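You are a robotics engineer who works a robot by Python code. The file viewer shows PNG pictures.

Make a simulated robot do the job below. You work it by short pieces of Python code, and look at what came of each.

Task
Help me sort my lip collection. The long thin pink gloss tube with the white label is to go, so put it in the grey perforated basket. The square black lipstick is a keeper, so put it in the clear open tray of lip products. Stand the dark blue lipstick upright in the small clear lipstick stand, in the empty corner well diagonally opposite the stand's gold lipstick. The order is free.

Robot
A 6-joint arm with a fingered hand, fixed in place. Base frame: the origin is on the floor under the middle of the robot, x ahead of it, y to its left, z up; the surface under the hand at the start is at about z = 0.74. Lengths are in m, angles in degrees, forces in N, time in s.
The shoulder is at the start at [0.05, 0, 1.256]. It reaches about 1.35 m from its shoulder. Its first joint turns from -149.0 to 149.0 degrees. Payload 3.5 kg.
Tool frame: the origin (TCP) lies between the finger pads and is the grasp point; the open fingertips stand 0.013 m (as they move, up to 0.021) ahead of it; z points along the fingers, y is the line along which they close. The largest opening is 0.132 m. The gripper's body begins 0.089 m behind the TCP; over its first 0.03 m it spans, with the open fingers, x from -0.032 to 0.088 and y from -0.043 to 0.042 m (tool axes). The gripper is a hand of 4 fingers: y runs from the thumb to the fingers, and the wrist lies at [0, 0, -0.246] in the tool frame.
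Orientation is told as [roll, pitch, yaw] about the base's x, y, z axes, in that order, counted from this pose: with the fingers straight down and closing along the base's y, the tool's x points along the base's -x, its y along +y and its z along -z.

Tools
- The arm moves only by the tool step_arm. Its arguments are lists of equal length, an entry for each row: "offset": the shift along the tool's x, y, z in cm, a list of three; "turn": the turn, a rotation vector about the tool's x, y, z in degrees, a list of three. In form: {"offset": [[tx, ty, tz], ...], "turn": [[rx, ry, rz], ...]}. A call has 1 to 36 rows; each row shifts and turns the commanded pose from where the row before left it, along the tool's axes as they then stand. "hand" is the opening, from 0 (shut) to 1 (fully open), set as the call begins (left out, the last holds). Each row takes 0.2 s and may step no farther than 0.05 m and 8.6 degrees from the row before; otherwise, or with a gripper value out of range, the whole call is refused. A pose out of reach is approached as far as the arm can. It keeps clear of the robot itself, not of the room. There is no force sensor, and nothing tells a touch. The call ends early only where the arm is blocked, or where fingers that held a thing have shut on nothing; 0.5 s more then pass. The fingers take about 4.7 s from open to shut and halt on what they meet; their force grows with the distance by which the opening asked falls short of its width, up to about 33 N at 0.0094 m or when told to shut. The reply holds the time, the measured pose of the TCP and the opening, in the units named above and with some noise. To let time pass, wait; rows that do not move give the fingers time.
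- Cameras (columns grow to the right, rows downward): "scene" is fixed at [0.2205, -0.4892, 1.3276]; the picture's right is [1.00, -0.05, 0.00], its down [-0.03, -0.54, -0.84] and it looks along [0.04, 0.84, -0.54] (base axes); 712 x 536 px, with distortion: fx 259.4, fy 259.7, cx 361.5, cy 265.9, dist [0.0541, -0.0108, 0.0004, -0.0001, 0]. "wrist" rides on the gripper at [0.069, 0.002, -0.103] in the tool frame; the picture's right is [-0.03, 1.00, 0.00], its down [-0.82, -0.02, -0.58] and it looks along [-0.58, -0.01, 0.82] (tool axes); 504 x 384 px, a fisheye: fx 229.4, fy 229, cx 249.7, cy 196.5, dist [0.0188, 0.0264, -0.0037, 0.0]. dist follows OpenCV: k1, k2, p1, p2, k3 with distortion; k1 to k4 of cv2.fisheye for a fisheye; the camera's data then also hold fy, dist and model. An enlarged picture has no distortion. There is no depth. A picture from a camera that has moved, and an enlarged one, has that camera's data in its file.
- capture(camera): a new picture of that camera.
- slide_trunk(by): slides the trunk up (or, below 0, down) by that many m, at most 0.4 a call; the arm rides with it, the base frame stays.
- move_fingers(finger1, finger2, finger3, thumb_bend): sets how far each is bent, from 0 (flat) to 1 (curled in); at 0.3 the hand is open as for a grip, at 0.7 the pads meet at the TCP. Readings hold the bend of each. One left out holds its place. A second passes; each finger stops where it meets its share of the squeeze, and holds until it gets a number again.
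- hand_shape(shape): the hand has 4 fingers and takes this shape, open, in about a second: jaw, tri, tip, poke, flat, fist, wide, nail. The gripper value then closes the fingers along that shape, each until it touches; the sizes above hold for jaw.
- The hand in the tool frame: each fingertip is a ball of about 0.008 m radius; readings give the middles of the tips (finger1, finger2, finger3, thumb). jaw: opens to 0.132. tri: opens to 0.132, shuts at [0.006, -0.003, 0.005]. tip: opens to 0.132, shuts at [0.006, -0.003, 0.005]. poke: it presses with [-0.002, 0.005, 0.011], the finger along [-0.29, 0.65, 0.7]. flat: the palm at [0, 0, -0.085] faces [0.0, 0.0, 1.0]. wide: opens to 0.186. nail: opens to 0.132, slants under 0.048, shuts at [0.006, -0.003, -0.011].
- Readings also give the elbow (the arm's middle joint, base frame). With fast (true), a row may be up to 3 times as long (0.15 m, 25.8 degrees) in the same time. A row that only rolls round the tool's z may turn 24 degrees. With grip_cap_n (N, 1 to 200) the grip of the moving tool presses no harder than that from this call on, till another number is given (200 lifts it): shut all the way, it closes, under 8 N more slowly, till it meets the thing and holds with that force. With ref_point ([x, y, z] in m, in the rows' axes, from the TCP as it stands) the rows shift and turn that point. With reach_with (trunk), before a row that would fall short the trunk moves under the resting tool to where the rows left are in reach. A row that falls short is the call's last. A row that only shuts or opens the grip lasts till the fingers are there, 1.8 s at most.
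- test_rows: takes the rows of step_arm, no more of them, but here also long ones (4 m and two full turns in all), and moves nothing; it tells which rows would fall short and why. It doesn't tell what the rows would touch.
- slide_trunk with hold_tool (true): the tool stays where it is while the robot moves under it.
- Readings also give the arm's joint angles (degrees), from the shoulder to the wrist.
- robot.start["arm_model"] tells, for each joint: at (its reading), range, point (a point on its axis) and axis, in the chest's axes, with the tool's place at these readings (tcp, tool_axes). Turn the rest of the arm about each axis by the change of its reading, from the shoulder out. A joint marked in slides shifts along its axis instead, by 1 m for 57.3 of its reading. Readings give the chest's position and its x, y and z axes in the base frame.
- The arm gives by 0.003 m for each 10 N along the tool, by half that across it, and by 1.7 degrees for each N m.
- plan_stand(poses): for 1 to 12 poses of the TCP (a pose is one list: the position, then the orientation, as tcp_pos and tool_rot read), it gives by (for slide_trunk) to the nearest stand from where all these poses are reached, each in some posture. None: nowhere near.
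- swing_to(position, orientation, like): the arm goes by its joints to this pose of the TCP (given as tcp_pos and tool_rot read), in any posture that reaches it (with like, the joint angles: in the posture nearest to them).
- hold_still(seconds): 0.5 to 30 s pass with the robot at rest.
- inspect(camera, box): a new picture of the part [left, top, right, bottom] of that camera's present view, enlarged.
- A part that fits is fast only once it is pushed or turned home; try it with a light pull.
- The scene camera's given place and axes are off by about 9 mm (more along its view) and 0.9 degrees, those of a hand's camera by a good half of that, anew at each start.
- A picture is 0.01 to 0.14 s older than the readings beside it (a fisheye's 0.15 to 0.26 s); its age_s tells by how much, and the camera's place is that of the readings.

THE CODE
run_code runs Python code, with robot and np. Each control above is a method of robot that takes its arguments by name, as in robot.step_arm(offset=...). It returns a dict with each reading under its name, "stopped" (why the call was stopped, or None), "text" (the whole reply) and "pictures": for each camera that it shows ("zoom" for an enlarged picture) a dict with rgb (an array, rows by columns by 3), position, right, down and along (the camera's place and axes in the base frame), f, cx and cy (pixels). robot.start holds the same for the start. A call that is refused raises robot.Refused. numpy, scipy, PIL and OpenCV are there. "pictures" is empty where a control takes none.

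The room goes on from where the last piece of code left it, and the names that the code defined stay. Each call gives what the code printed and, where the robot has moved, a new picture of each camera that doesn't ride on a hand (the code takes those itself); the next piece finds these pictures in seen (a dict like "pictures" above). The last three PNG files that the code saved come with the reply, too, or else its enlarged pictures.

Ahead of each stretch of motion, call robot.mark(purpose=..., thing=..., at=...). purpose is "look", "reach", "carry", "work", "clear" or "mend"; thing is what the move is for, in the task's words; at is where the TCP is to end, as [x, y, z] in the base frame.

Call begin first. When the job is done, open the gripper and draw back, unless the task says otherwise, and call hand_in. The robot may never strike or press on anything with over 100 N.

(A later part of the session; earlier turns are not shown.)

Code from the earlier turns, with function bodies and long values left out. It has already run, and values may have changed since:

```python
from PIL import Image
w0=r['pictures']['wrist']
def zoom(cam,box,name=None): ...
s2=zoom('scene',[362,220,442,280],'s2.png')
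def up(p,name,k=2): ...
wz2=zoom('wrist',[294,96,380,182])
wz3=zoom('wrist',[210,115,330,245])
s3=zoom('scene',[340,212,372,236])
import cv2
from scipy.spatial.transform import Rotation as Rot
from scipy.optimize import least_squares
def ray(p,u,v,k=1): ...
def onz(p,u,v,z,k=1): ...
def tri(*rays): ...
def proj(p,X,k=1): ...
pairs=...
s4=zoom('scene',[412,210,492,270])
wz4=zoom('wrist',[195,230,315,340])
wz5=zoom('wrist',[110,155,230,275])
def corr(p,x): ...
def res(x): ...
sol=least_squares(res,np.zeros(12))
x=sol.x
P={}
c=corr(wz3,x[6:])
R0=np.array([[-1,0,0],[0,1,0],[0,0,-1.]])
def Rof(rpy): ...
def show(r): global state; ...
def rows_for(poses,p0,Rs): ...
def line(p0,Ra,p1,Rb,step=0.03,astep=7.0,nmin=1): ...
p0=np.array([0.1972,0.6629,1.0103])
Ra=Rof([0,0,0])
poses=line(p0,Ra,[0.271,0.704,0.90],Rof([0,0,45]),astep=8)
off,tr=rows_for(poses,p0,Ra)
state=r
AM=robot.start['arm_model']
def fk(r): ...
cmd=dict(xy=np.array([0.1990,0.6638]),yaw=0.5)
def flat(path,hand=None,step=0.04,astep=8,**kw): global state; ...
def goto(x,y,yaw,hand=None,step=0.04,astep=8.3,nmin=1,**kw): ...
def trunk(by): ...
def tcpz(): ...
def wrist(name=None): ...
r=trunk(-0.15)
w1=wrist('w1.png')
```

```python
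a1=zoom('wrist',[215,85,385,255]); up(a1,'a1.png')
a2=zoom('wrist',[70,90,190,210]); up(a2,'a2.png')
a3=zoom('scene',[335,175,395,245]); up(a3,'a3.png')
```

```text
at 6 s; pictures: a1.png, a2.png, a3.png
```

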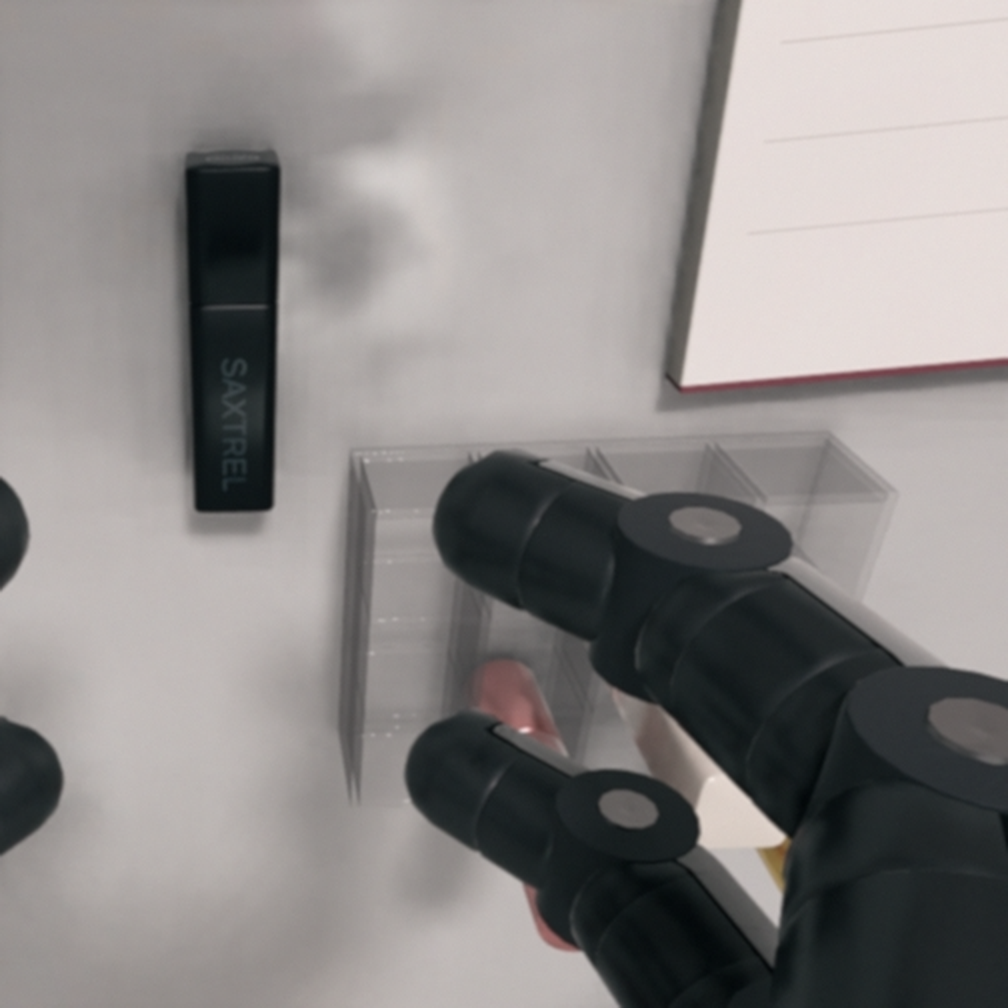

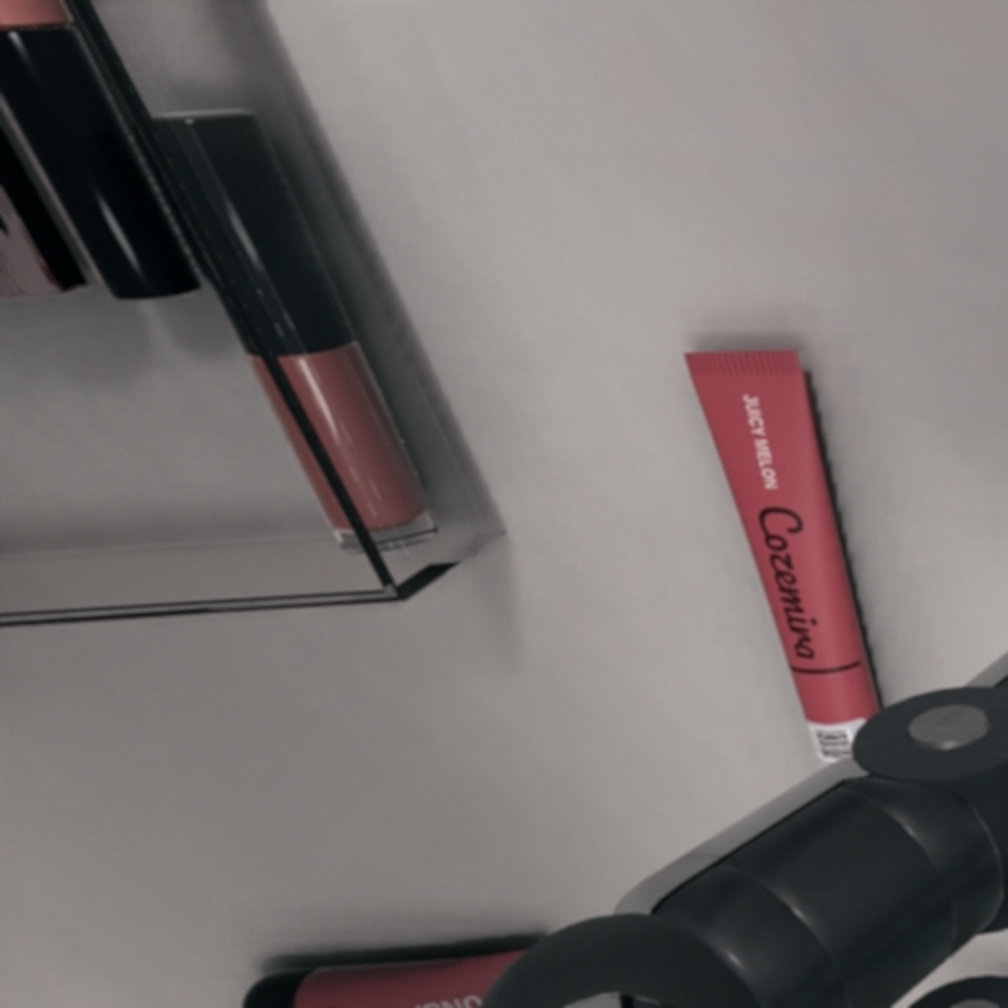

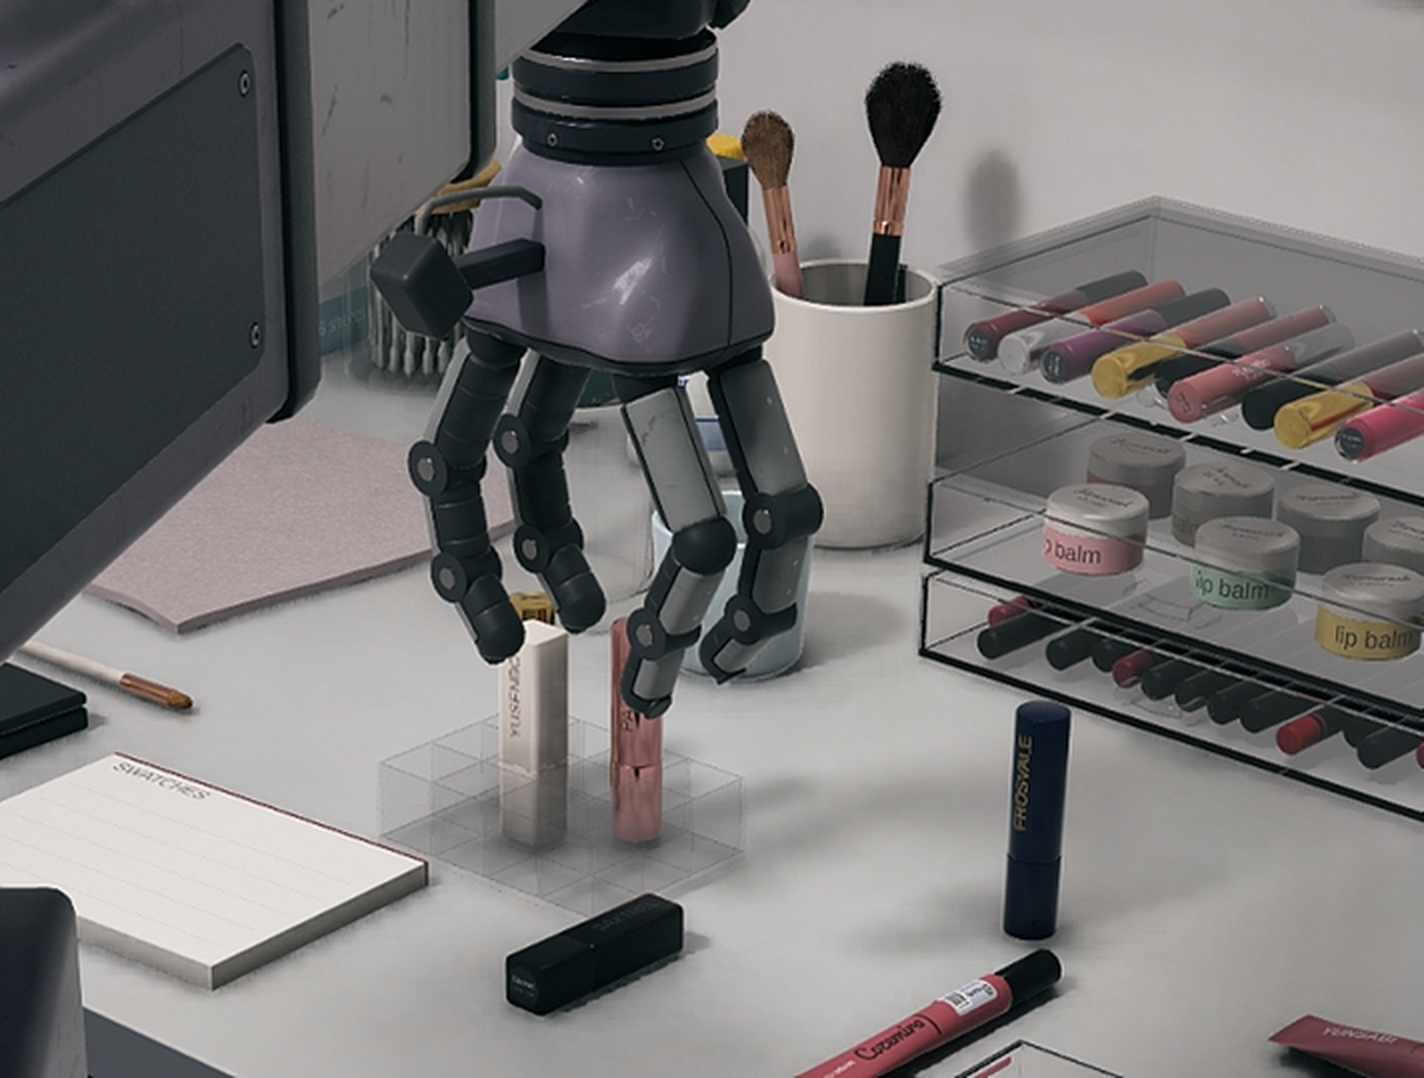

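```python
a4=zoom('wrist',[165,130,355,260]); up(a4,'a4.png')
a5=zoom('scene',[342,198,376,224]); up(a5,'a5.png')
Rt=Rof(state['tool_rot']); 
for t in state['fingertips']:
    X=np.array(state['tcp_pos'])+Rt@np.array(t); print(proj(a4,X,2),proj(a5,X,2), 2*a4['f']*0.008/((X-a4['position'])@a4['along']))
print(Rt.T@(a4['position']-state['tcp_pos']),Rt.T@a4['right'],Rt.T@a4['down'],Rt.T@a4['along'])
Rs=Rof(robot.start['tool_rot'])
print(Rs.T@(w0['position']-robot.start['tcp_pos']),Rs.T@w0['right'],Rs.T@w0['down'],Rs.T@w0['along'])
```

```text
[728.2017 302.4869] [496.0157 703.7054] 76.46949367771083
[701.0872 561.087 ] [654.0072 645.5339] 64.6703349885554
[206.975  579.3215] [964.1361 742.8317] 64.36663321443994
[152.9144 307.3768] [797.2546 816.1358] 75.69677702583938
[ 0.0681  0.0011 -0.1034] [-0.0252  0.9997  0.    ] [-0.8152 -0.0206 -0.5787] [-0.5785 -0.0147  0.8155]
[ 0.0688  0.0033 -0.1013] [-0.0259  0.9997  0.0009] [-0.8142 -0.0206 -0.5802] [-0.58   -0.0158  0.8144]
at 6 s; pictures: a4.png, a5.png
```

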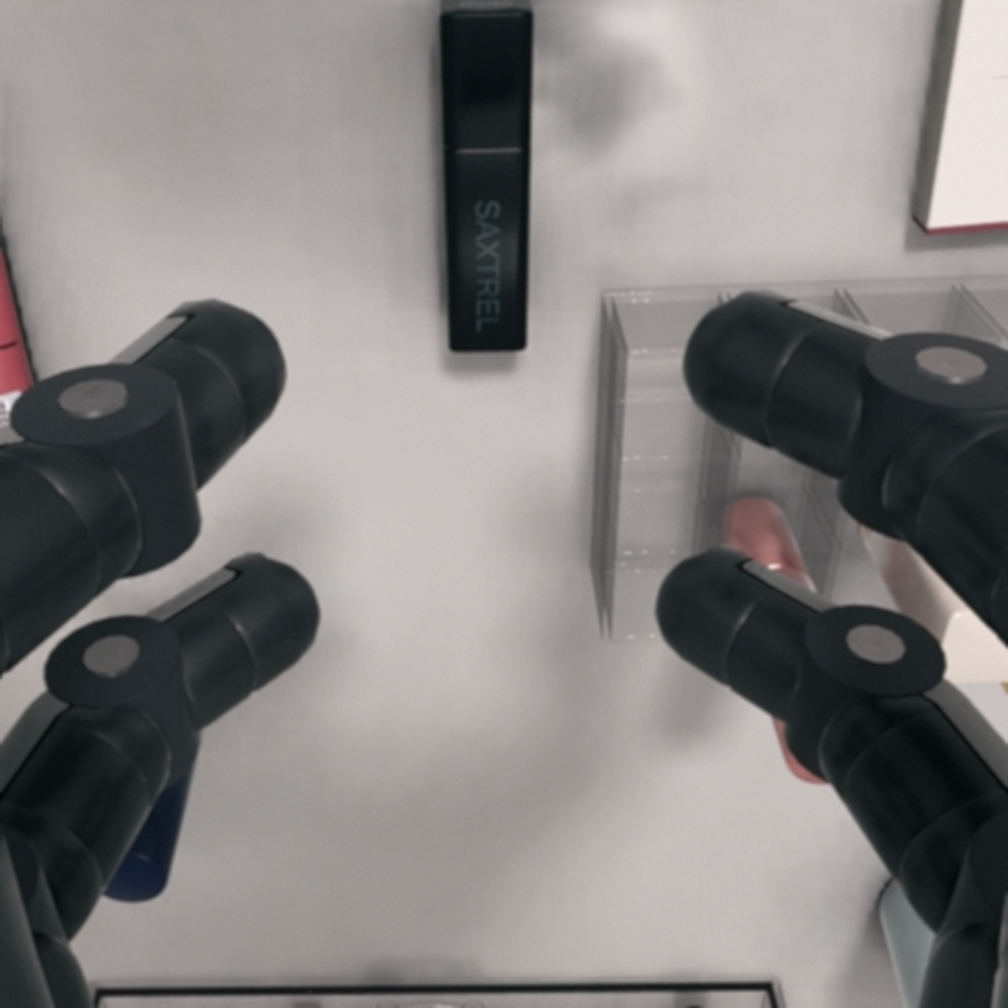

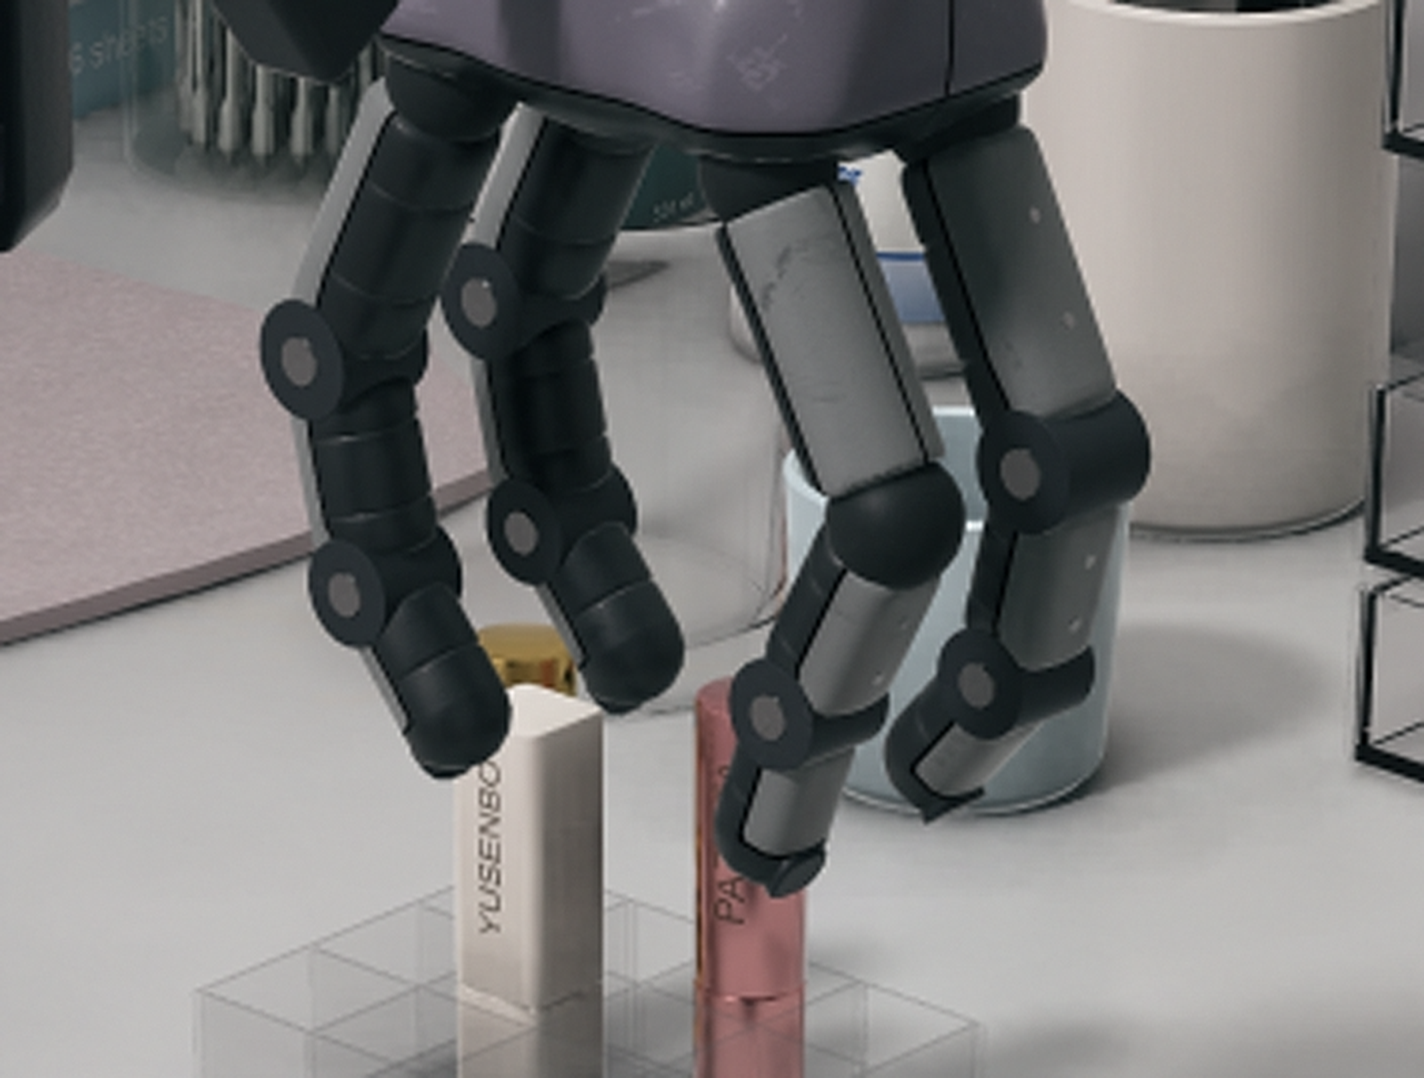

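```python
obs=[]  # (name, view id, picture, u,v,k, sigma px)
def add(n,vid,p,u,v,k=2,s=2.0): obs.append((n,vid,p,u,v,k,s))
for n,(a,b) in pairs.items():
    s=8 if ('basket' in n) else (4 if ('black' in n or 'drawer' in n or 'FL top' in n and 'tray' in n or 'tail b' in n and 'yun' in n) else 2)
    add(n,'w0',a[0],a[1],a[2],a[3],s); add(n,'S',b[0],b[1],b[2],b[3],s*b[3]/2)
for n,u,v,s in [('pad corner',680,389,2),('stand FL bottom',829,432,2),('stand FL top',899,492,2),('stand FR bottom',351,449,2),('stand FR top',371,510,3),('stand BR top',353,806,3),('black seam',236,307,2),('black top near r',187,168,4),('black top far r',196,512,4),('pin1',705,524,2),('pin2',628,808,2),('pin1m',978,727,4)]: add(n,'w1',a1,u,v,2,s)
for n,u,v,s in [('gloss tail a',685,353,2),('gloss tail b',797,351,2),('tray BL top',401,600,3),('pin4',948,727,2)]: add(n,'w1',a2,u,v,2,s)
for n,u,v,s in [('pin1',950,364,2),('pin2',875,643,2),('pin3',111,655,2),('pin4',93,398,2),('tip1',750,362,5),('tip2',709,607,5),('tip3',267,612,5),('tip4',220,371,5)]: add(n,'w1',a4,u,v,2,s)
for n,u,v,s in [('pin1',343,594,2),('pin2',518,532,2),('pin3',976,682,2),('pin4',766,717,2),('pin1m',296,360,2),('tip1',459,717,4),('tip2',633,655,4)]: add(n,'S',a5,u,v,2,s)
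add('black seam','w0',wz3,521,217); add('stand FR bottom','w0',wz2,43,587); add('stand FR top','w0',wz2,70,642,2,3); add('stand FR bottom','S',s3,757,903,2,4);add('stand FR top','S',s3,757,730,2,5)
handpts={'w1':{'tip1':[.018,.0305,.005],'tip2':[-.018,.0305,.005],'tip3':[-.018,-.0305,.005],'tip4':[.018,-.0305,.005]}}
views={'w0':w0,'w1':w1}
def camR(p):
    M=np.array([p['right'],p['down'],p['along']]).T; U,_,Vt=np.linalg.svd(M); return U@Vt
Rm=np.array([[-0.0255,0.9997,0.0004],[-0.8147,-0.0206,-0.5795],[-0.5793,-0.0152,0.815]]).T; U,_,Vt=np.linalg.svd(Rm);Rm=U@Vt
tm=np.array([0.0686,0.002,-0.1028])
def toolpose(p):
    R=camR(p)@Rm.T; return p['position']-R@tm,R
def fix(p,m,n=None):
    R=camR(p); pos=p['position']+R@m[3:6]; R=R@Rot.from_rotvec(m[:3]).as_matrix()
    if n is not None: pos=pos+n[3:6]; R=Rot.from_rotvec(n[:3]).as_matrix()@R
    q=dict(p); q.update(position=pos,right=R[:,0],down=R[:,1],along=R[:,2]); return q
def BA(extra=None,tips=0.001,verbose=True):
    global MS,MW,NV,P
    names=sorted({o[0] for o in obs}); vids=list(views)
    X0=[]
    for n in names:
        rs=[ray(o[2],o[3],o[4],o[5]) for o in obs if o[0]==n]
        X0.append(tri(*rs)[0] if len({o[1] for o in obs if o[0]==n})>1 else rs[0][0]+rs[0][1]*0.13)
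    def un(x): return x[:6],x[6:12],{v:x[12+6*i:18+6*i] for i,v in enumerate(vids)},dict(zip(names,x[12+6*len(vids):].reshape(-1,3)))
    def f(x):
        ms,mw,nv,Pn=un(x); out=[]; cache={}
        for n,vid,p,u,v,k,s in obs:
            if id(p) not in cache: cache[id(p)]=fix(p,ms) if vid=='S' else fix(p,mw,nv[vid])
            out+=list((proj(cache[id(p)],Pn[n],k)-[u,v])/s)
        out+=list(ms[:3]/np.radians(.6))+list(ms[3:]/[.005,.005,.01])+list(mw[:3]/np.radians(.35))+list(mw[3:]/[.003,.003,.006])
        for v in vids: out+=list(nv[v][:3]/np.radians(.08))+list(nv[v][3:]/.0007)
        for v,d in handpts.items():
            t,R=toolpose(views[v])
            for n,l in d.items(): out+=list((t+nv[v][3:]+R@l-Pn[n])/tips)
        if extra: out+=extra(Pn)
        return np.array(out)
    x0=np.r_[np.zeros(12+6*len(vids)),np.ravel(X0)]
    s=least_squares(f,x0,x_scale=0.001,loss='soft_l1',f_scale=2)
    MS,MW,NV,P=un(s.x); C=np.linalg.pinv(s.jac.T@s.jac); sd=np.sqrt(np.diag(C)); SD=un(sd)
    print('cost',s.cost,'S',np.degrees(MS[:3]),MS[3:],'W',np.degrees(MW[:3]),MW[3:],'sd',np.degrees(SD[1][:3]),SD[1][3:])
    for v in vids: print(v,np.degrees(NV[v][:3]),NV[v][3:])
    if verbose:
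        for n in names: print(n,P[n],SD[3][n],[(o[1],round(float(np.hypot(*s.fun[2*i:2*i+2])*o[6]),1)) for i,o in enumerate(obs) if o[0]==n])
def ex(Pn):
    return list((Pn['stand FL top']-Pn['stand FL bottom'])[:2]/0.0004)+list((Pn['stand FR top']-Pn['stand FR bottom'])[:2]/0.0004)+[(Pn['stand FL top'][2]-Pn['stand BR top'][2])/0.0004,(Pn['stand FL top'][2]-Pn['stand FR top'][2])/0.0004,(Pn['stand FL bottom'][2]-Pn['stand FR bottom'][2])/0.0004,(Pn['tray BL top'][2]-Pn['tray BR top'][2])/0.0007]
BA(ex,tips=0.02,verbose=False); print(P['stand FL bottom'])
BA(ex)
```

```text
cost 14.431515659916169 S [ 0.4714  0.1869 -0.2581] [0.0019 0.0027 0.0099] W [ 0.1313 -0.3659 -0.0233] [-0.0027 -0.0015 -0.0147] sd [0.1787 0.1876 0.2086] [0.0016 0.0024 0.0041]
w0 [-0.0076  0.0259  0.0033] [-0.0002  0.0001  0.0001]
w1 [ 0.0082 -0.0181 -0.0121] [ 0.0002 -0.0001  0.    ]
[0.1929 0.8119 0.7452]
cost 16.45651955992472 S [ 0.396   0.2176 -0.2651] [0.0012 0.0048 0.008 ] W [ 0.0865 -0.3819 -0.021 ] [-0.0043 -0.0041 -0.0131] sd [0.1662 0.1832 0.1997] [0.0007 0.0007 0.0012]
w0 [-0.0112  0.0014 -0.0053] [ 0.0002 -0.      0.0001]
w1 [-0.005  -0.0001 -0.004 ] [-0.0002  0.     -0.    ]
basket BL [0.6755 0.7937 0.7952] [0.0039 0.0038 0.0031] [('w0', 1.6), ('S', 1.4)]
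basket BR [0.8605 0.6087 0.7936] [0.0047 0.0041 0.0032] [('w0', 4.2), ('S', 2.8)]
basket FL [0.5683 0.688  0.7955] [0.0031 0.003  0.0028] [('w0', 0.7), ('S', 0.6)]
basket FR [0.7503 0.5032 0.7948] [0.0039 0.0035 0.0028] [('w0', 1.8), ('S', 1.2)]
black seam [0.2568 0.6958 0.7597] [0.0012 0.0011 0.003 ] [('w1', 0.0), ('w0', 0.0)]
black top far r [0.2936 0.7206 0.7556] [0.0011 0.0012 0.0017] [('w0', 2.7), ('S', 0.7), ('w1', 0.9)]
black top near r [0.2458 0.6734 0.7554] [0.001  0.0011 0.0016] [('w0', 1.0), ('S', 2.1), ('w1', 2.7)]
blue top [0.4109 0.7346 0.8169] [0.0014 0.0013 0.0014] [('w0', 1.1), ('S', 0.4)]
drawer corner [0.5662 0.8064 0.7427] [0.0025 0.0024 0.0024] [('w0', 2.9), ('S', 1.3)]
gloss tail a [0.3322 0.6009 0.745 ] [0.0012 0.0012 0.0014] [('w0', 2.3), ('S', 0.4), ('w1', 0.7)]
gloss tail b [0.3189 0.6145 0.7452] [0.0011 0.0011 0.0014] [('w0', 0.9), ('S', 0.1), ('w1', 0.6)]
gold top [0.2468 0.8475 0.8142] [0.001  0.0013 0.0014] [('w0', 0.2), ('S', 0.2)]
pad corner [0.2092 0.7749 0.7489] [0.0009 0.0011 0.0015] [('w0', 1.0), ('S', 0.3), ('w1', 1.2)]
pin1 [0.2184 0.7175 0.871 ] [0.0009 0.001  0.0011] [('w1', 0.8), ('w1', 0.3), ('S', 0.8)]
pin1m [0.2126 0.7219 0.9046] [0.0009 0.0014 0.0012] [('w1', 1.0), ('S', 0.6)]
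pin2 [0.2447 0.7433 0.8707] [0.0009 0.0011 0.0012] [('w1', 0.2), ('w1', 0.3), ('S', 0.6)]
pin3 [0.3082 0.6789 0.8711] [0.001  0.0009 0.0011] [('w1', 0.7), ('S', 0.9)]
pin4 [0.2775 0.6577 0.8747] [0.0009 0.0009 0.0011] [('w1', 0.7), ('w1', 0.3), ('S', 1.0)]
pink top [0.2827 0.812  0.8183] [0.001  0.0012 0.0013] [('w0', 0.6), ('S', 0.6)]
stand BR top [0.319  0.7946 0.7699] [0.0011 0.0012 0.0015] [('w0', 0.5), ('S', 1.3), ('w1', 1.1)]
stand FL bottom [0.1928 0.8104 0.7418] [0.001  0.0012 0.0015] [('w0', 0.8), ('S', 0.8), ('w1', 1.6)]
stand FL top [0.1929 0.8105 0.7702] [0.001  0.0012 0.0014] [('w0', 1.1), ('S', 0.9), ('w1', 1.7)]
stand FR bottom [0.2651 0.7393 0.7419] [0.001  0.001  0.0015] [('w1', 0.6), ('w0', 1.6), ('S', 2.1)]
stand FR top [0.2648 0.7395 0.7703] [0.001  0.001  0.0015] [('w1', 2.4), ('w0', 2.4), ('S', 4.6)]
tip1 [0.235  0.7128 0.8537] [0.0009 0.001  0.001 ] [('w1', 1.8), ('S', 0.9)]
tip2 [0.2613 0.7382 0.8534] [0.0009 0.001  0.001 ] [('w1', 2.3), ('S', 1.0)]
tip3 [0.3035 0.6953 0.8535] [0.001  0.001  0.0011] [('w1', 2.4)]
tip4 [0.2781 0.669  0.8535] [0.001  0.0009 0.0011] [('w1', 0.8)]
tray BL top [0.388  0.5896 0.771 ] [0.0013 0.0013 0.0015] [('w0', 1.6), ('S', 0.5), ('w1', 1.6)]
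tray BR top [0.5614 0.4274 0.7716] [0.0023 0.0021 0.0016] [('w0', 1.5), ('S', 0.9)]
tray FL top [0.3008 0.4967 0.7718] [0.0014 0.0017 0.0017] [('w0', 2.1), ('S', 1.0)]
white top [0.247  0.8121 0.8163] [0.001  0.0012 0.0013] [('w0', 0.7), ('S', 0.7)]
yunsabi tail a [0.4897 0.6548 0.7453] [0.0018 0.0015 0.0017] [('w0', 0.8), ('S', 0.4)]
yunsabi tail b [0.4732 0.6377 0.7457] [0.002  0.0018 0.002 ] [('w0', 2.6), ('S', 1.1)]
at 6 s; pictures: none, as the robot has not moved
```

```python
def F(p,vid=None):
    if vid=='S': return fix(p,MS)
    return fix(p,MW,NV.get(vid))
# desk frame: a along 45 deg (to the wall), b to the left
Ea=np.array([1,1,0])/2**.5; Eb=np.array([-1,1,0])/2**.5
def ab(X): return np.array([X[0]*Ea[0]+X[1]*Ea[1],X[0]*Eb[0]+X[1]*Eb[1]]+list(X[2:]))
def xy(a,b): return (a*Ea+b*Eb)[:2]
c=F(a1,'w1')
for uv in [(186,168),(280,166),(195,512),(274,510)]: print(ab(onz(c,*uv,0.7555,2)))
print('pad bottom',ab(onz(c,667,376,0.739,2)),ab(P['pad corner']))
for n in ['stand FR top','stand FL top','stand BR top','blue top','pink top','white top','gold top','tray BL top','tray BR top','tray FL top','basket FL','basket BL','basket BR','basket FR','gloss tail a','gloss tail b','drawer corner']: print(n,ab(P[n]))
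print('tcp',ab(toolpose(w1)[0]),ab(cmd['xy']))
def ortho(p,z,a0,a1_,b0,b1,res=0.0003,grid=0.02):
    A,B=np.meshgrid(np.arange(a1_,a0,-res),np.arange(b1,b0,-res),indexing='ij')
    X=A[...,None]*Ea+B[...,None]*Eb+np.array([0,0,z])-p['position']
    zc=X@p['along']; u=p['f']*(X@p['right'])/zc+p['cx']; v=p['f']*(X@p['down'])/zc+p['cy']
    im=cv2.remap(p['rgb'],u.astype('f4'),v.astype('f4'),cv2.INTER_CUBIC)
    if grid:
        for a in np.arange(np.ceil(a0/grid)*grid,a1_,grid):
            y=int(round((a1_-a)/res)); cv2.putText(im,'%.2f'%a,(0,y),0,0.4,(255,255,0),1)
            for b in np.arange(np.ceil(b0/grid)*grid,b1,grid):
                x_=int(round((b1-b)/res)); cv2.circle(im,(x_,y),1,(0,255,0),-1); cv2.putText(im,'%.2f'%b,(x_-12,12),0,0.4,(255,255,0),1)
    return im
Image.fromarray(ortho(F(wz5,'w0'),0.75,0.54,0.72,-0.12,0.17)).save('o1.png')
Image.fromarray(ortho(F(s2,'S'),0.75,0.54,0.72,-0.12,0.17)).save('o2.png')
```

```text
[0.6503 0.3019 0.7555]
[0.6505 0.3184 0.7555]
[0.7173 0.3016 0.7555]
[0.7173 0.3181 0.7555]
pad bottom [0.697  0.4007 0.739 ] [0.6959 0.4    0.7489]
stand FR top [0.7101 0.3356 0.7703]
stand FL top [0.7096 0.4367 0.7702]
stand BR top [0.7875 0.3363 0.7699]
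blue top [0.81   0.2289 0.8169]
pink top [0.774  0.3743 0.8183]
white top [0.7489 0.3996 0.8163]
gold top [0.7738 0.4248 0.8142]
tray BL top [0.6913 0.1426 0.771 ]
tray BR top [ 0.6992 -0.0948  0.7716]
tray FL top [0.5639 0.1386 0.7718]
basket FL [0.8883 0.0846 0.7955]
basket BL [1.0389 0.0836 0.7952]
basket BR [ 1.0389 -0.1781  0.7936]
basket FR [ 0.8863 -0.1747  0.7948]
gloss tail a [0.6598 0.19   0.745 ]
gloss tail b [0.66   0.209  0.7452]
drawer corner [0.9706 0.1699 0.7427]
tcp [0.6882 0.3068 0.8585] [0.6894 0.3062]
at 6 s; pictures: o1.png, o2.png
```

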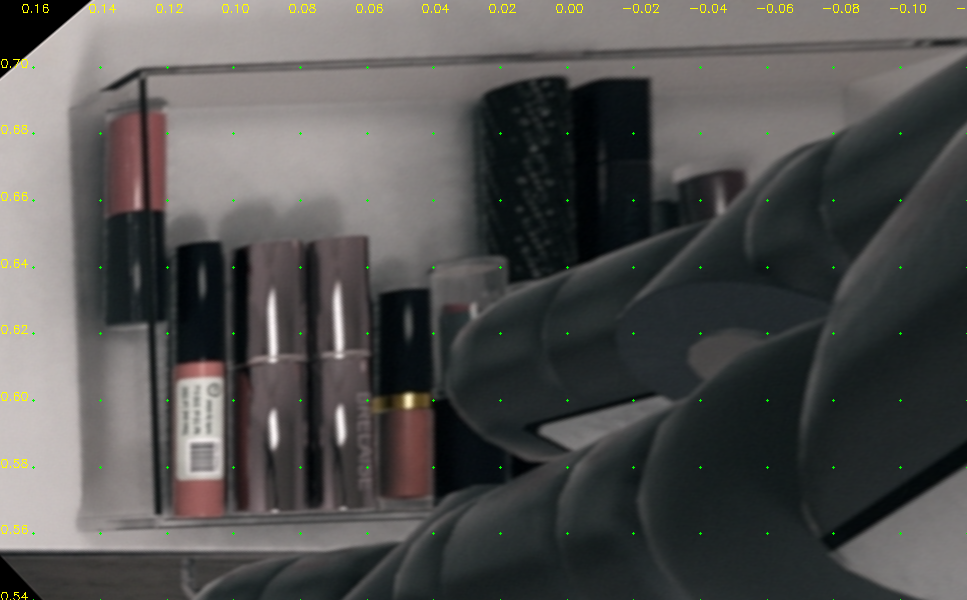

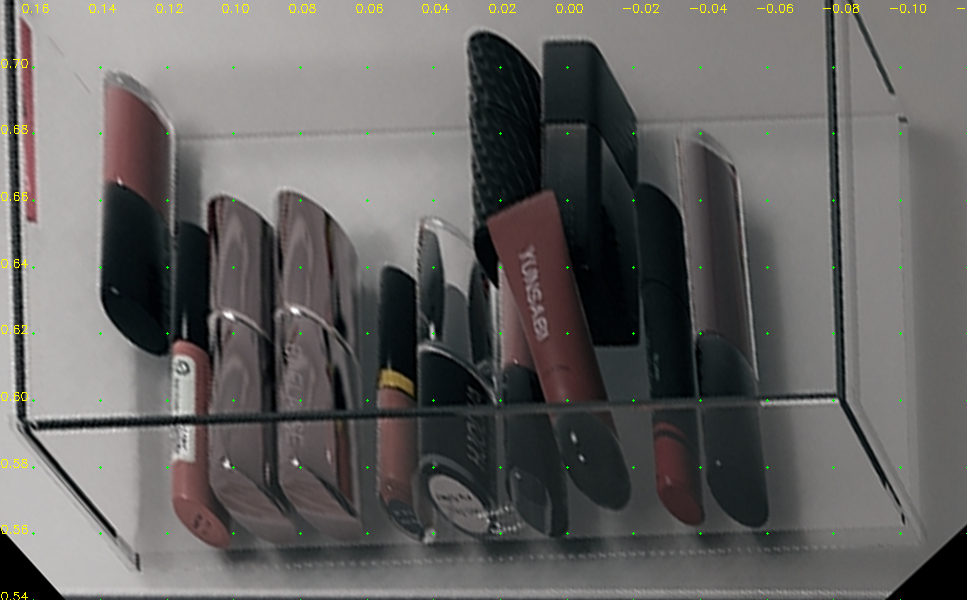

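```python
g=xy(0.6775,0.3098)
robot.mark(purpose="reach",thing="square black lipstick",at=[*g,0.7555])
goto(*g,45,hand=0.27,nmin=2)
trunk(0.790-tcpz())
w2=wrist()
b1=zoom('wrist',[175,105,395,285]); up(b1,'b1.png')
b2=zoom('scene',[338,208,386,248]); up(b2,'b2.png')
b3=zoom('wrist',[20,100,180,260]); up(b3,'b3.png')
print(ab(toolpose(w2)[0]))
```

```text
{'stopped': None, 'clock': 7.1, 'tcp_pos': [0.2575, 0.6961, 0.8587], 'tool_rot': [-0.1, 0.3, 44.8], 'grip_width': 0.0313, 'bend': [0.62, 0.62, 0.62, 0.6], 'fingertips': [[0.0186, 0.0206, 0.0038], [-0.0178, 0.021, 0.0043], [-0.0176, -0.0217, 0.0039], [0.0183, -0.0222, 0.0053]], 'joint angles': [-73.4, 0.0, 7.1, 7.1, 0.0, -90.2, -61.4], 'chest position': [-0.0005, -0.0001, 1.1051]}
{'stopped': None, 'clock': 8.4, 'tcp_pos': [0.2573, 0.6976, 0.7903], 'tool_rot': [-0.1, 0.3, 44.8], 'grip_width': 0.0351, 'bend': [0.6, 0.6, 0.6, 0.6], 'fingertips': [[0.0181, 0.0254, 0.0047], [-0.018, 0.0243, 0.005], [-0.0182, -0.0247, 0.0049], [0.0178, -0.0252, 0.0047]], 'joint angles': [-73.4, 0.0, 7.1, 7.1, 0.0, -90.2, -61.4], 'chest position': [0.0002, 0.0, 1.0365]}
[0.6753 0.3105 0.7897]
at 8 s; pictures: scene, b1.png, b2.png, b3.png
```

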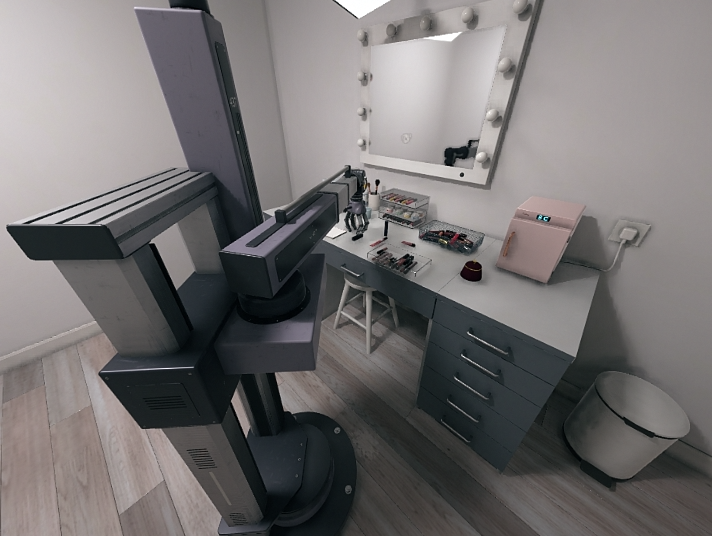

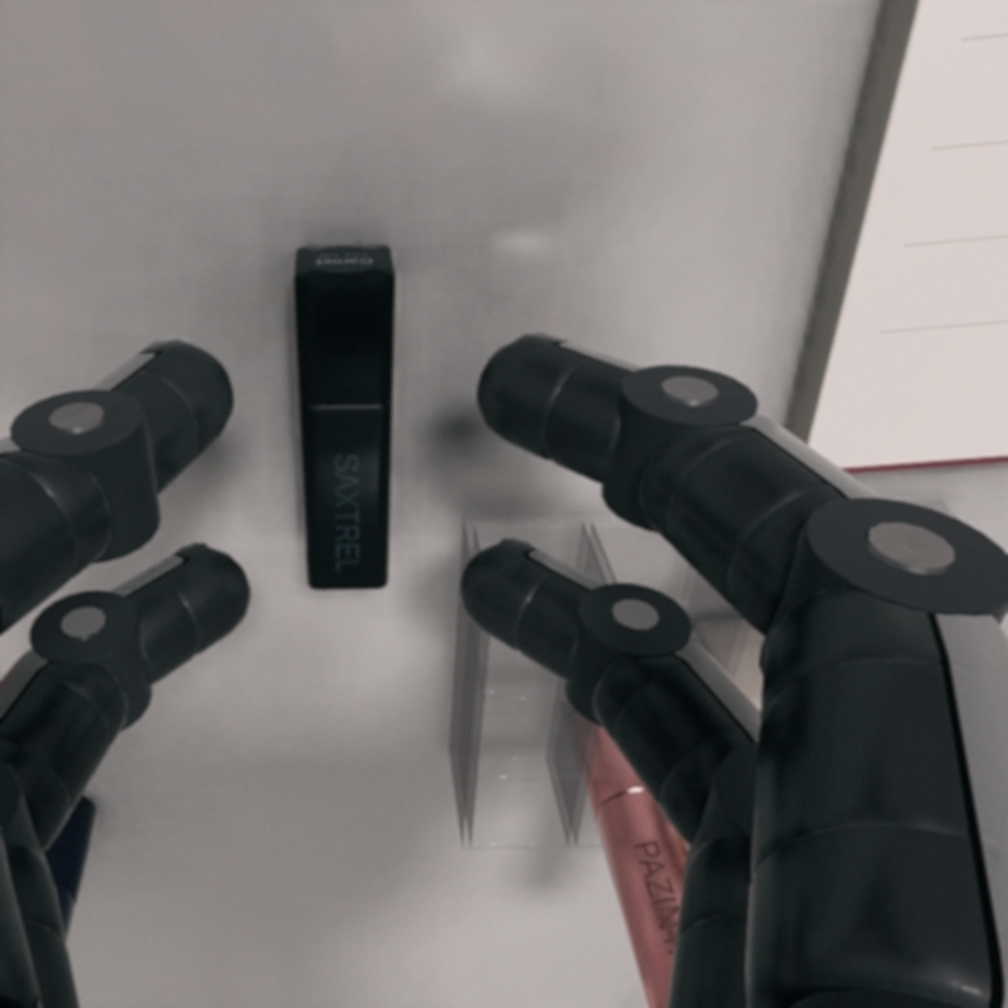

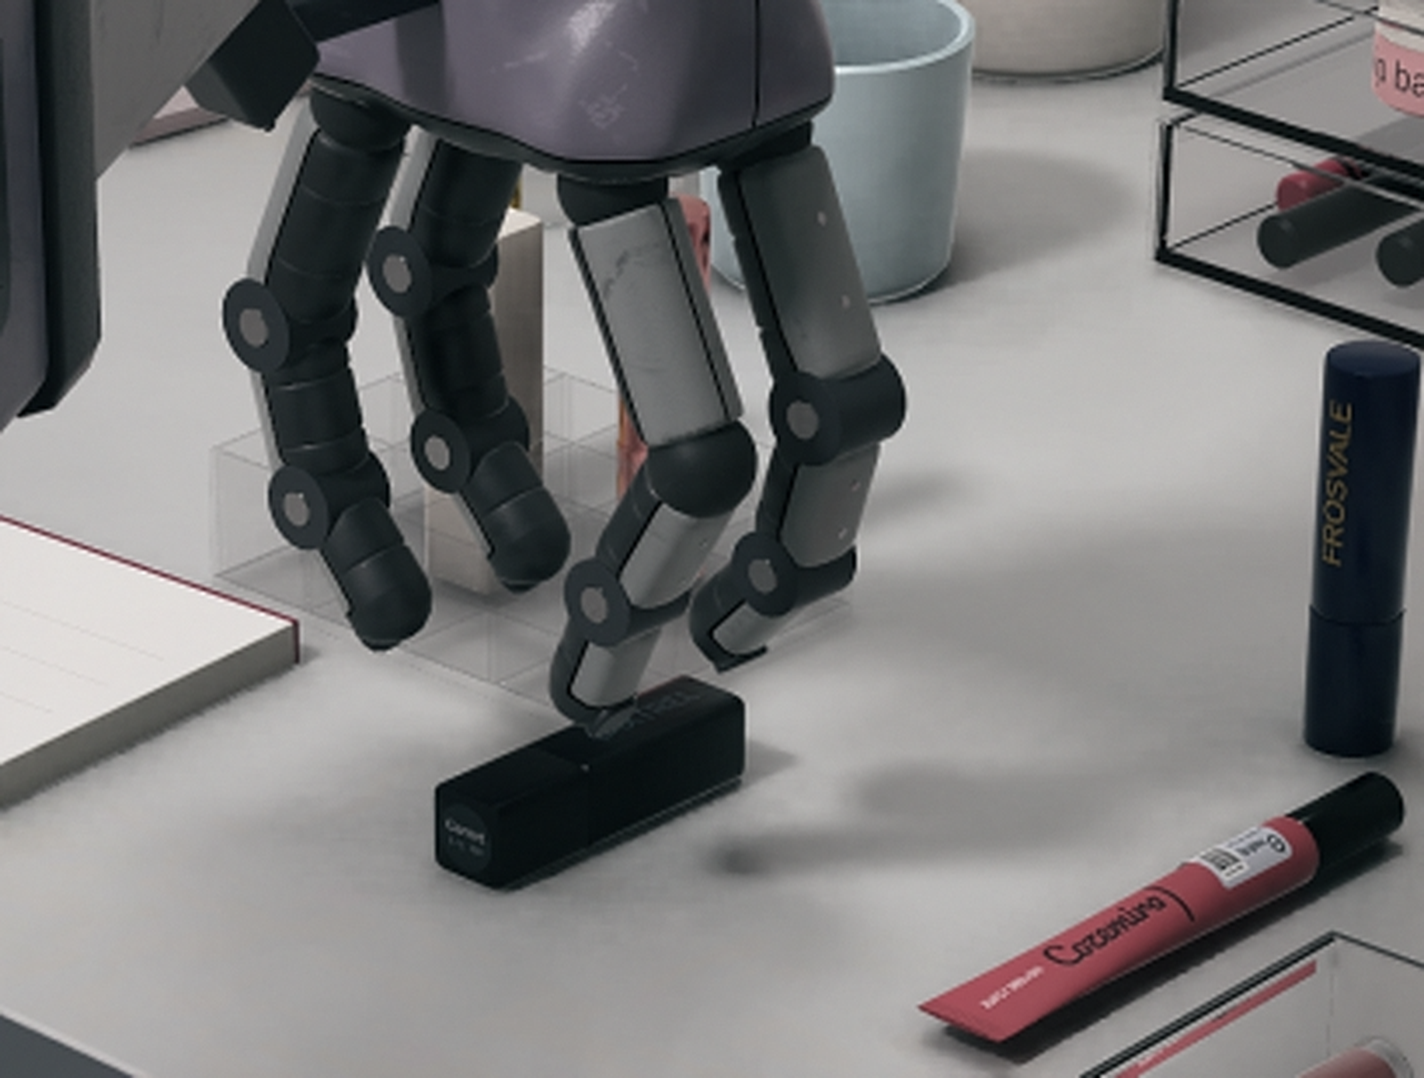

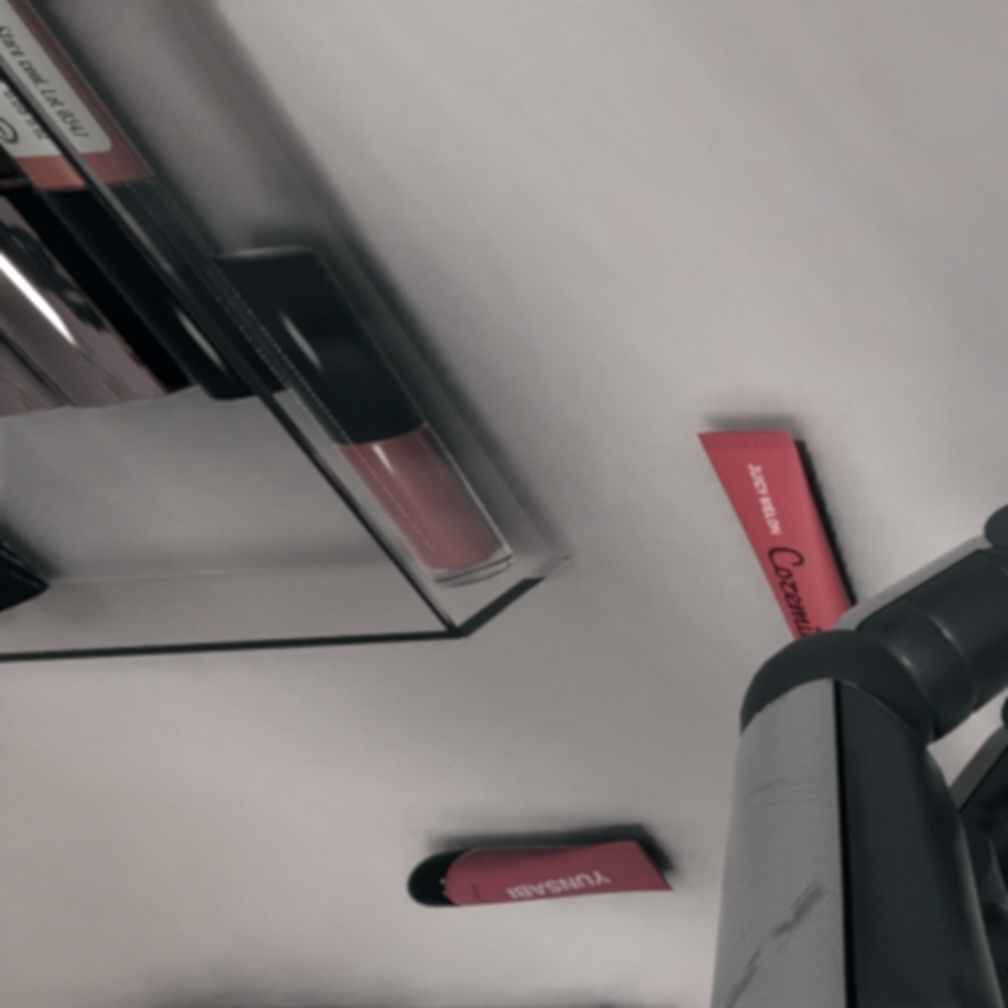

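```python
views['w2']=w2
for n,u,v,s in [('black seam',346,407,2),('black top near r',296,280,4),('black top far r',309,588,4),('stand FR bottom',463,521,3),('stand BR top',466,848,3),('q1',688,391,2),('q2',635,614,2),('q3',83,622,2),('q4',76,417,2),('q1m',910,547,3)]: add(n,'w2',b1,u,v,2,s)
for n,u,v,s in [('q1',296,508,2),('q2',437,454,2),('q3',763,574,2),('q4',594,604,2),('q1m',253,327,2),('gloss tail a',1000,1043,2),('gloss tail b',917,1007,2),('tray BL top',1335,934,2),('blue top',1373,357,2)]: add(n,'S',b2,u,v,2,s)
for n,u,v,s in [('gloss tail a',698,434,2),('gloss tail b',792,431,2),('tray BL top',461,636,3),('yunsabi tail a',672,889,2),('yunsabi tail b',636,840,2)]: add(n,'w2',b3,u,v,2,s)
BA(ex,verbose=False)
for n in P:
    if any(k in n for k in('black','stand','gloss','q','tray','blue','pad')): print(n,ab(P[n]))
print('tcp',ab(toolpose(w2)[0]+NV['w2'][3:]))
c=F(b1,'w2')
for uv in [(295,280),(395,278),(309,586),(387,586)]: print(ab(onz(c,*uv,0.7555,2)))
# table height: pad corner bottom in scene
c=F(b2,'S')
for z in (0.737,0.739,0.741): print(z,proj(c,np.r_[P['pad corner'][:2],z],2),proj(c,np.r_[P['black top near r'][:2],z],2),proj(c,np.r_[P['blue top'][:2]-[0.001,0.0085],z],2))
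```

```text
cost 24.294034915624145 S [ 0.4663  0.2162 -0.2807] [0.001  0.0056 0.0118] W [ 0.1135 -0.3267  0.0156] [-0.0045 -0.0041 -0.0127] sd [0.1537 0.1701 0.1938] [0.0007 0.0007 0.0011]
w0 [-0.0328 -0.0141 -0.007 ] [ 0.0001 -0.0002  0.0001]
w1 [-0.0009 -0.0356 -0.0018] [-0.0005 -0.0001  0.0002]
w2 [ 0.0009  0.0688 -0.0009] [ 0.0004  0.0003 -0.0002]
black seam [0.6739 0.3103 0.7583]
black top far r [0.7168 0.3019 0.7563]
black top near r [0.6501 0.3024 0.756 ]
blue top [0.8095 0.2291 0.8175]
gloss tail a [0.6596 0.1904 0.7457]
gloss tail b [0.6597 0.2095 0.7458]
pad corner [0.6956 0.3998 0.7494]
q1 [0.649  0.3513 0.8022]
q1m [0.6483 0.3606 0.8349]
q2 [0.686  0.3514 0.8012]
q3 [0.6855 0.2702 0.8015]
q4 [0.6486 0.2771 0.8059]
stand BR top [0.787  0.3364 0.7704]
stand FL bottom [0.7091 0.4365 0.7425]
stand FL top [0.7093 0.4365 0.7707]
stand FR bottom [0.7099 0.3354 0.7426]
stand FR top [0.7098 0.3356 0.7708]
tray BL top [0.691  0.143  0.7716]
tray BR top [ 0.6988 -0.0935  0.772 ]
tray FL top [0.5639 0.139  0.7721]
tcp [0.6758 0.3104 0.7896]
[0.6511 0.302  0.7555]
[0.6512 0.3187 0.7555]
[0.7173 0.3018 0.7555]
[0.7177 0.3181 0.7555]
0.737 [296.927  679.7585] [498.3299 909.3785] [1348.7221  771.5404]
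0.739 [296.6799 670.3785] [498.2323 899.575 ] [1349.3008  762.0071]
0.741 [296.4324 660.984 ] [498.1346 889.7553] [1349.8805  752.4588]
at 8 s; pictures: none, as the robot has not moved
```

```python
ZT=0.7403
trunk(0.757-0.7898)
def grip(h,cap=None,n=1):
    kw={} if cap is None else dict(grip_cap_n=cap)
    r=robot.step_arm(offset=[[0,0,0]]*n,turn=[[0,0,0]]*n,hand=h,**kw); show(r); return r
r=grip(0,10); print(r['text'])
w3=wrist(); print(ab(toolpose(w3)[0]))
c1=zoom('wrist',[175,105,345,275]); up(c1,'c1.png')
c2=zoom('scene',[338,212,386,252]); up(c2,'c2.png')
```

```text
{'stopped': None, 'clock': 9.4, 'tcp_pos': [0.2587, 0.6979, 0.7587], 'tool_rot': [-0.1, 0.3, 44.8], 'grip_width': 0.0351, 'bend': [0.6, 0.6, 0.6, 0.6], 'fingertips': [[0.0181, 0.0254, 0.0047], [-0.018, 0.0243, 0.005], [-0.0182, -0.0247, 0.0049], [0.0178, -0.0252, 0.0047]], 'joint angles': [-73.4, 0.0, 7.1, 7.1, 0.0, -90.2, -61.4], 'chest position': [0.0, -0.0004, 1.0034]}
{'stopped': None, 'clock': 11.2, 'tcp_pos': [0.2587, 0.6979, 0.7586], 'tool_rot': [-0.1, 0.3, 44.8], 'grip_width': 0.0115, 'bend': [0.65, 0.66, 0.67, 0.67], 'fingertips': [[0.0181, 0.0158, 0.005], [-0.0181, 0.0144, 0.0048], [-0.0177, -0.0139, 0.0048], [0.0183, -0.0116, 0.0049]], 'joint angles': [-73.4, 0.0, 7.1, 7.1, 0.0, -90.2, -61.4], 'chest position': [0.0, -0.0003, 1.0034]}
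clock: 11.2
tcp_pos: [0.2587, 0.6979, 0.7586]
tool_rot: [-0.1, 0.3, 44.8]
grip_width: 0.0115
shape: jaw
bend: [0.65, 0.66, 0.67, 0.67]
fingertips: [[0.0181, 0.0158, 0.005], [-0.0181, 0.0144, 0.0048], [-0.0177, -0.0139, 0.0048], [0.0183, -0.0116, 0.0049]]
joint angles: [-73.4, 0.0, 7.1, 7.1, 0.0, -90.2, -61.4]
elbow: [0.2291, 0.6047, 1.0064]
joints allow a turn about the tool's z of: [230.0, -110.0]
trunk travel left (down, up): [-0.669, 0.301]
chest position: [0.0, -0.0003, 1.0034]
chest axes: [[1.0, 0.0, 0.0], [0.0, 1.0, 0.0], [0.0, 0.0, 1.0]]
[0.6742 0.3103 0.7564]
at 11 s; pictures: scene, c1.png, c2.png
```

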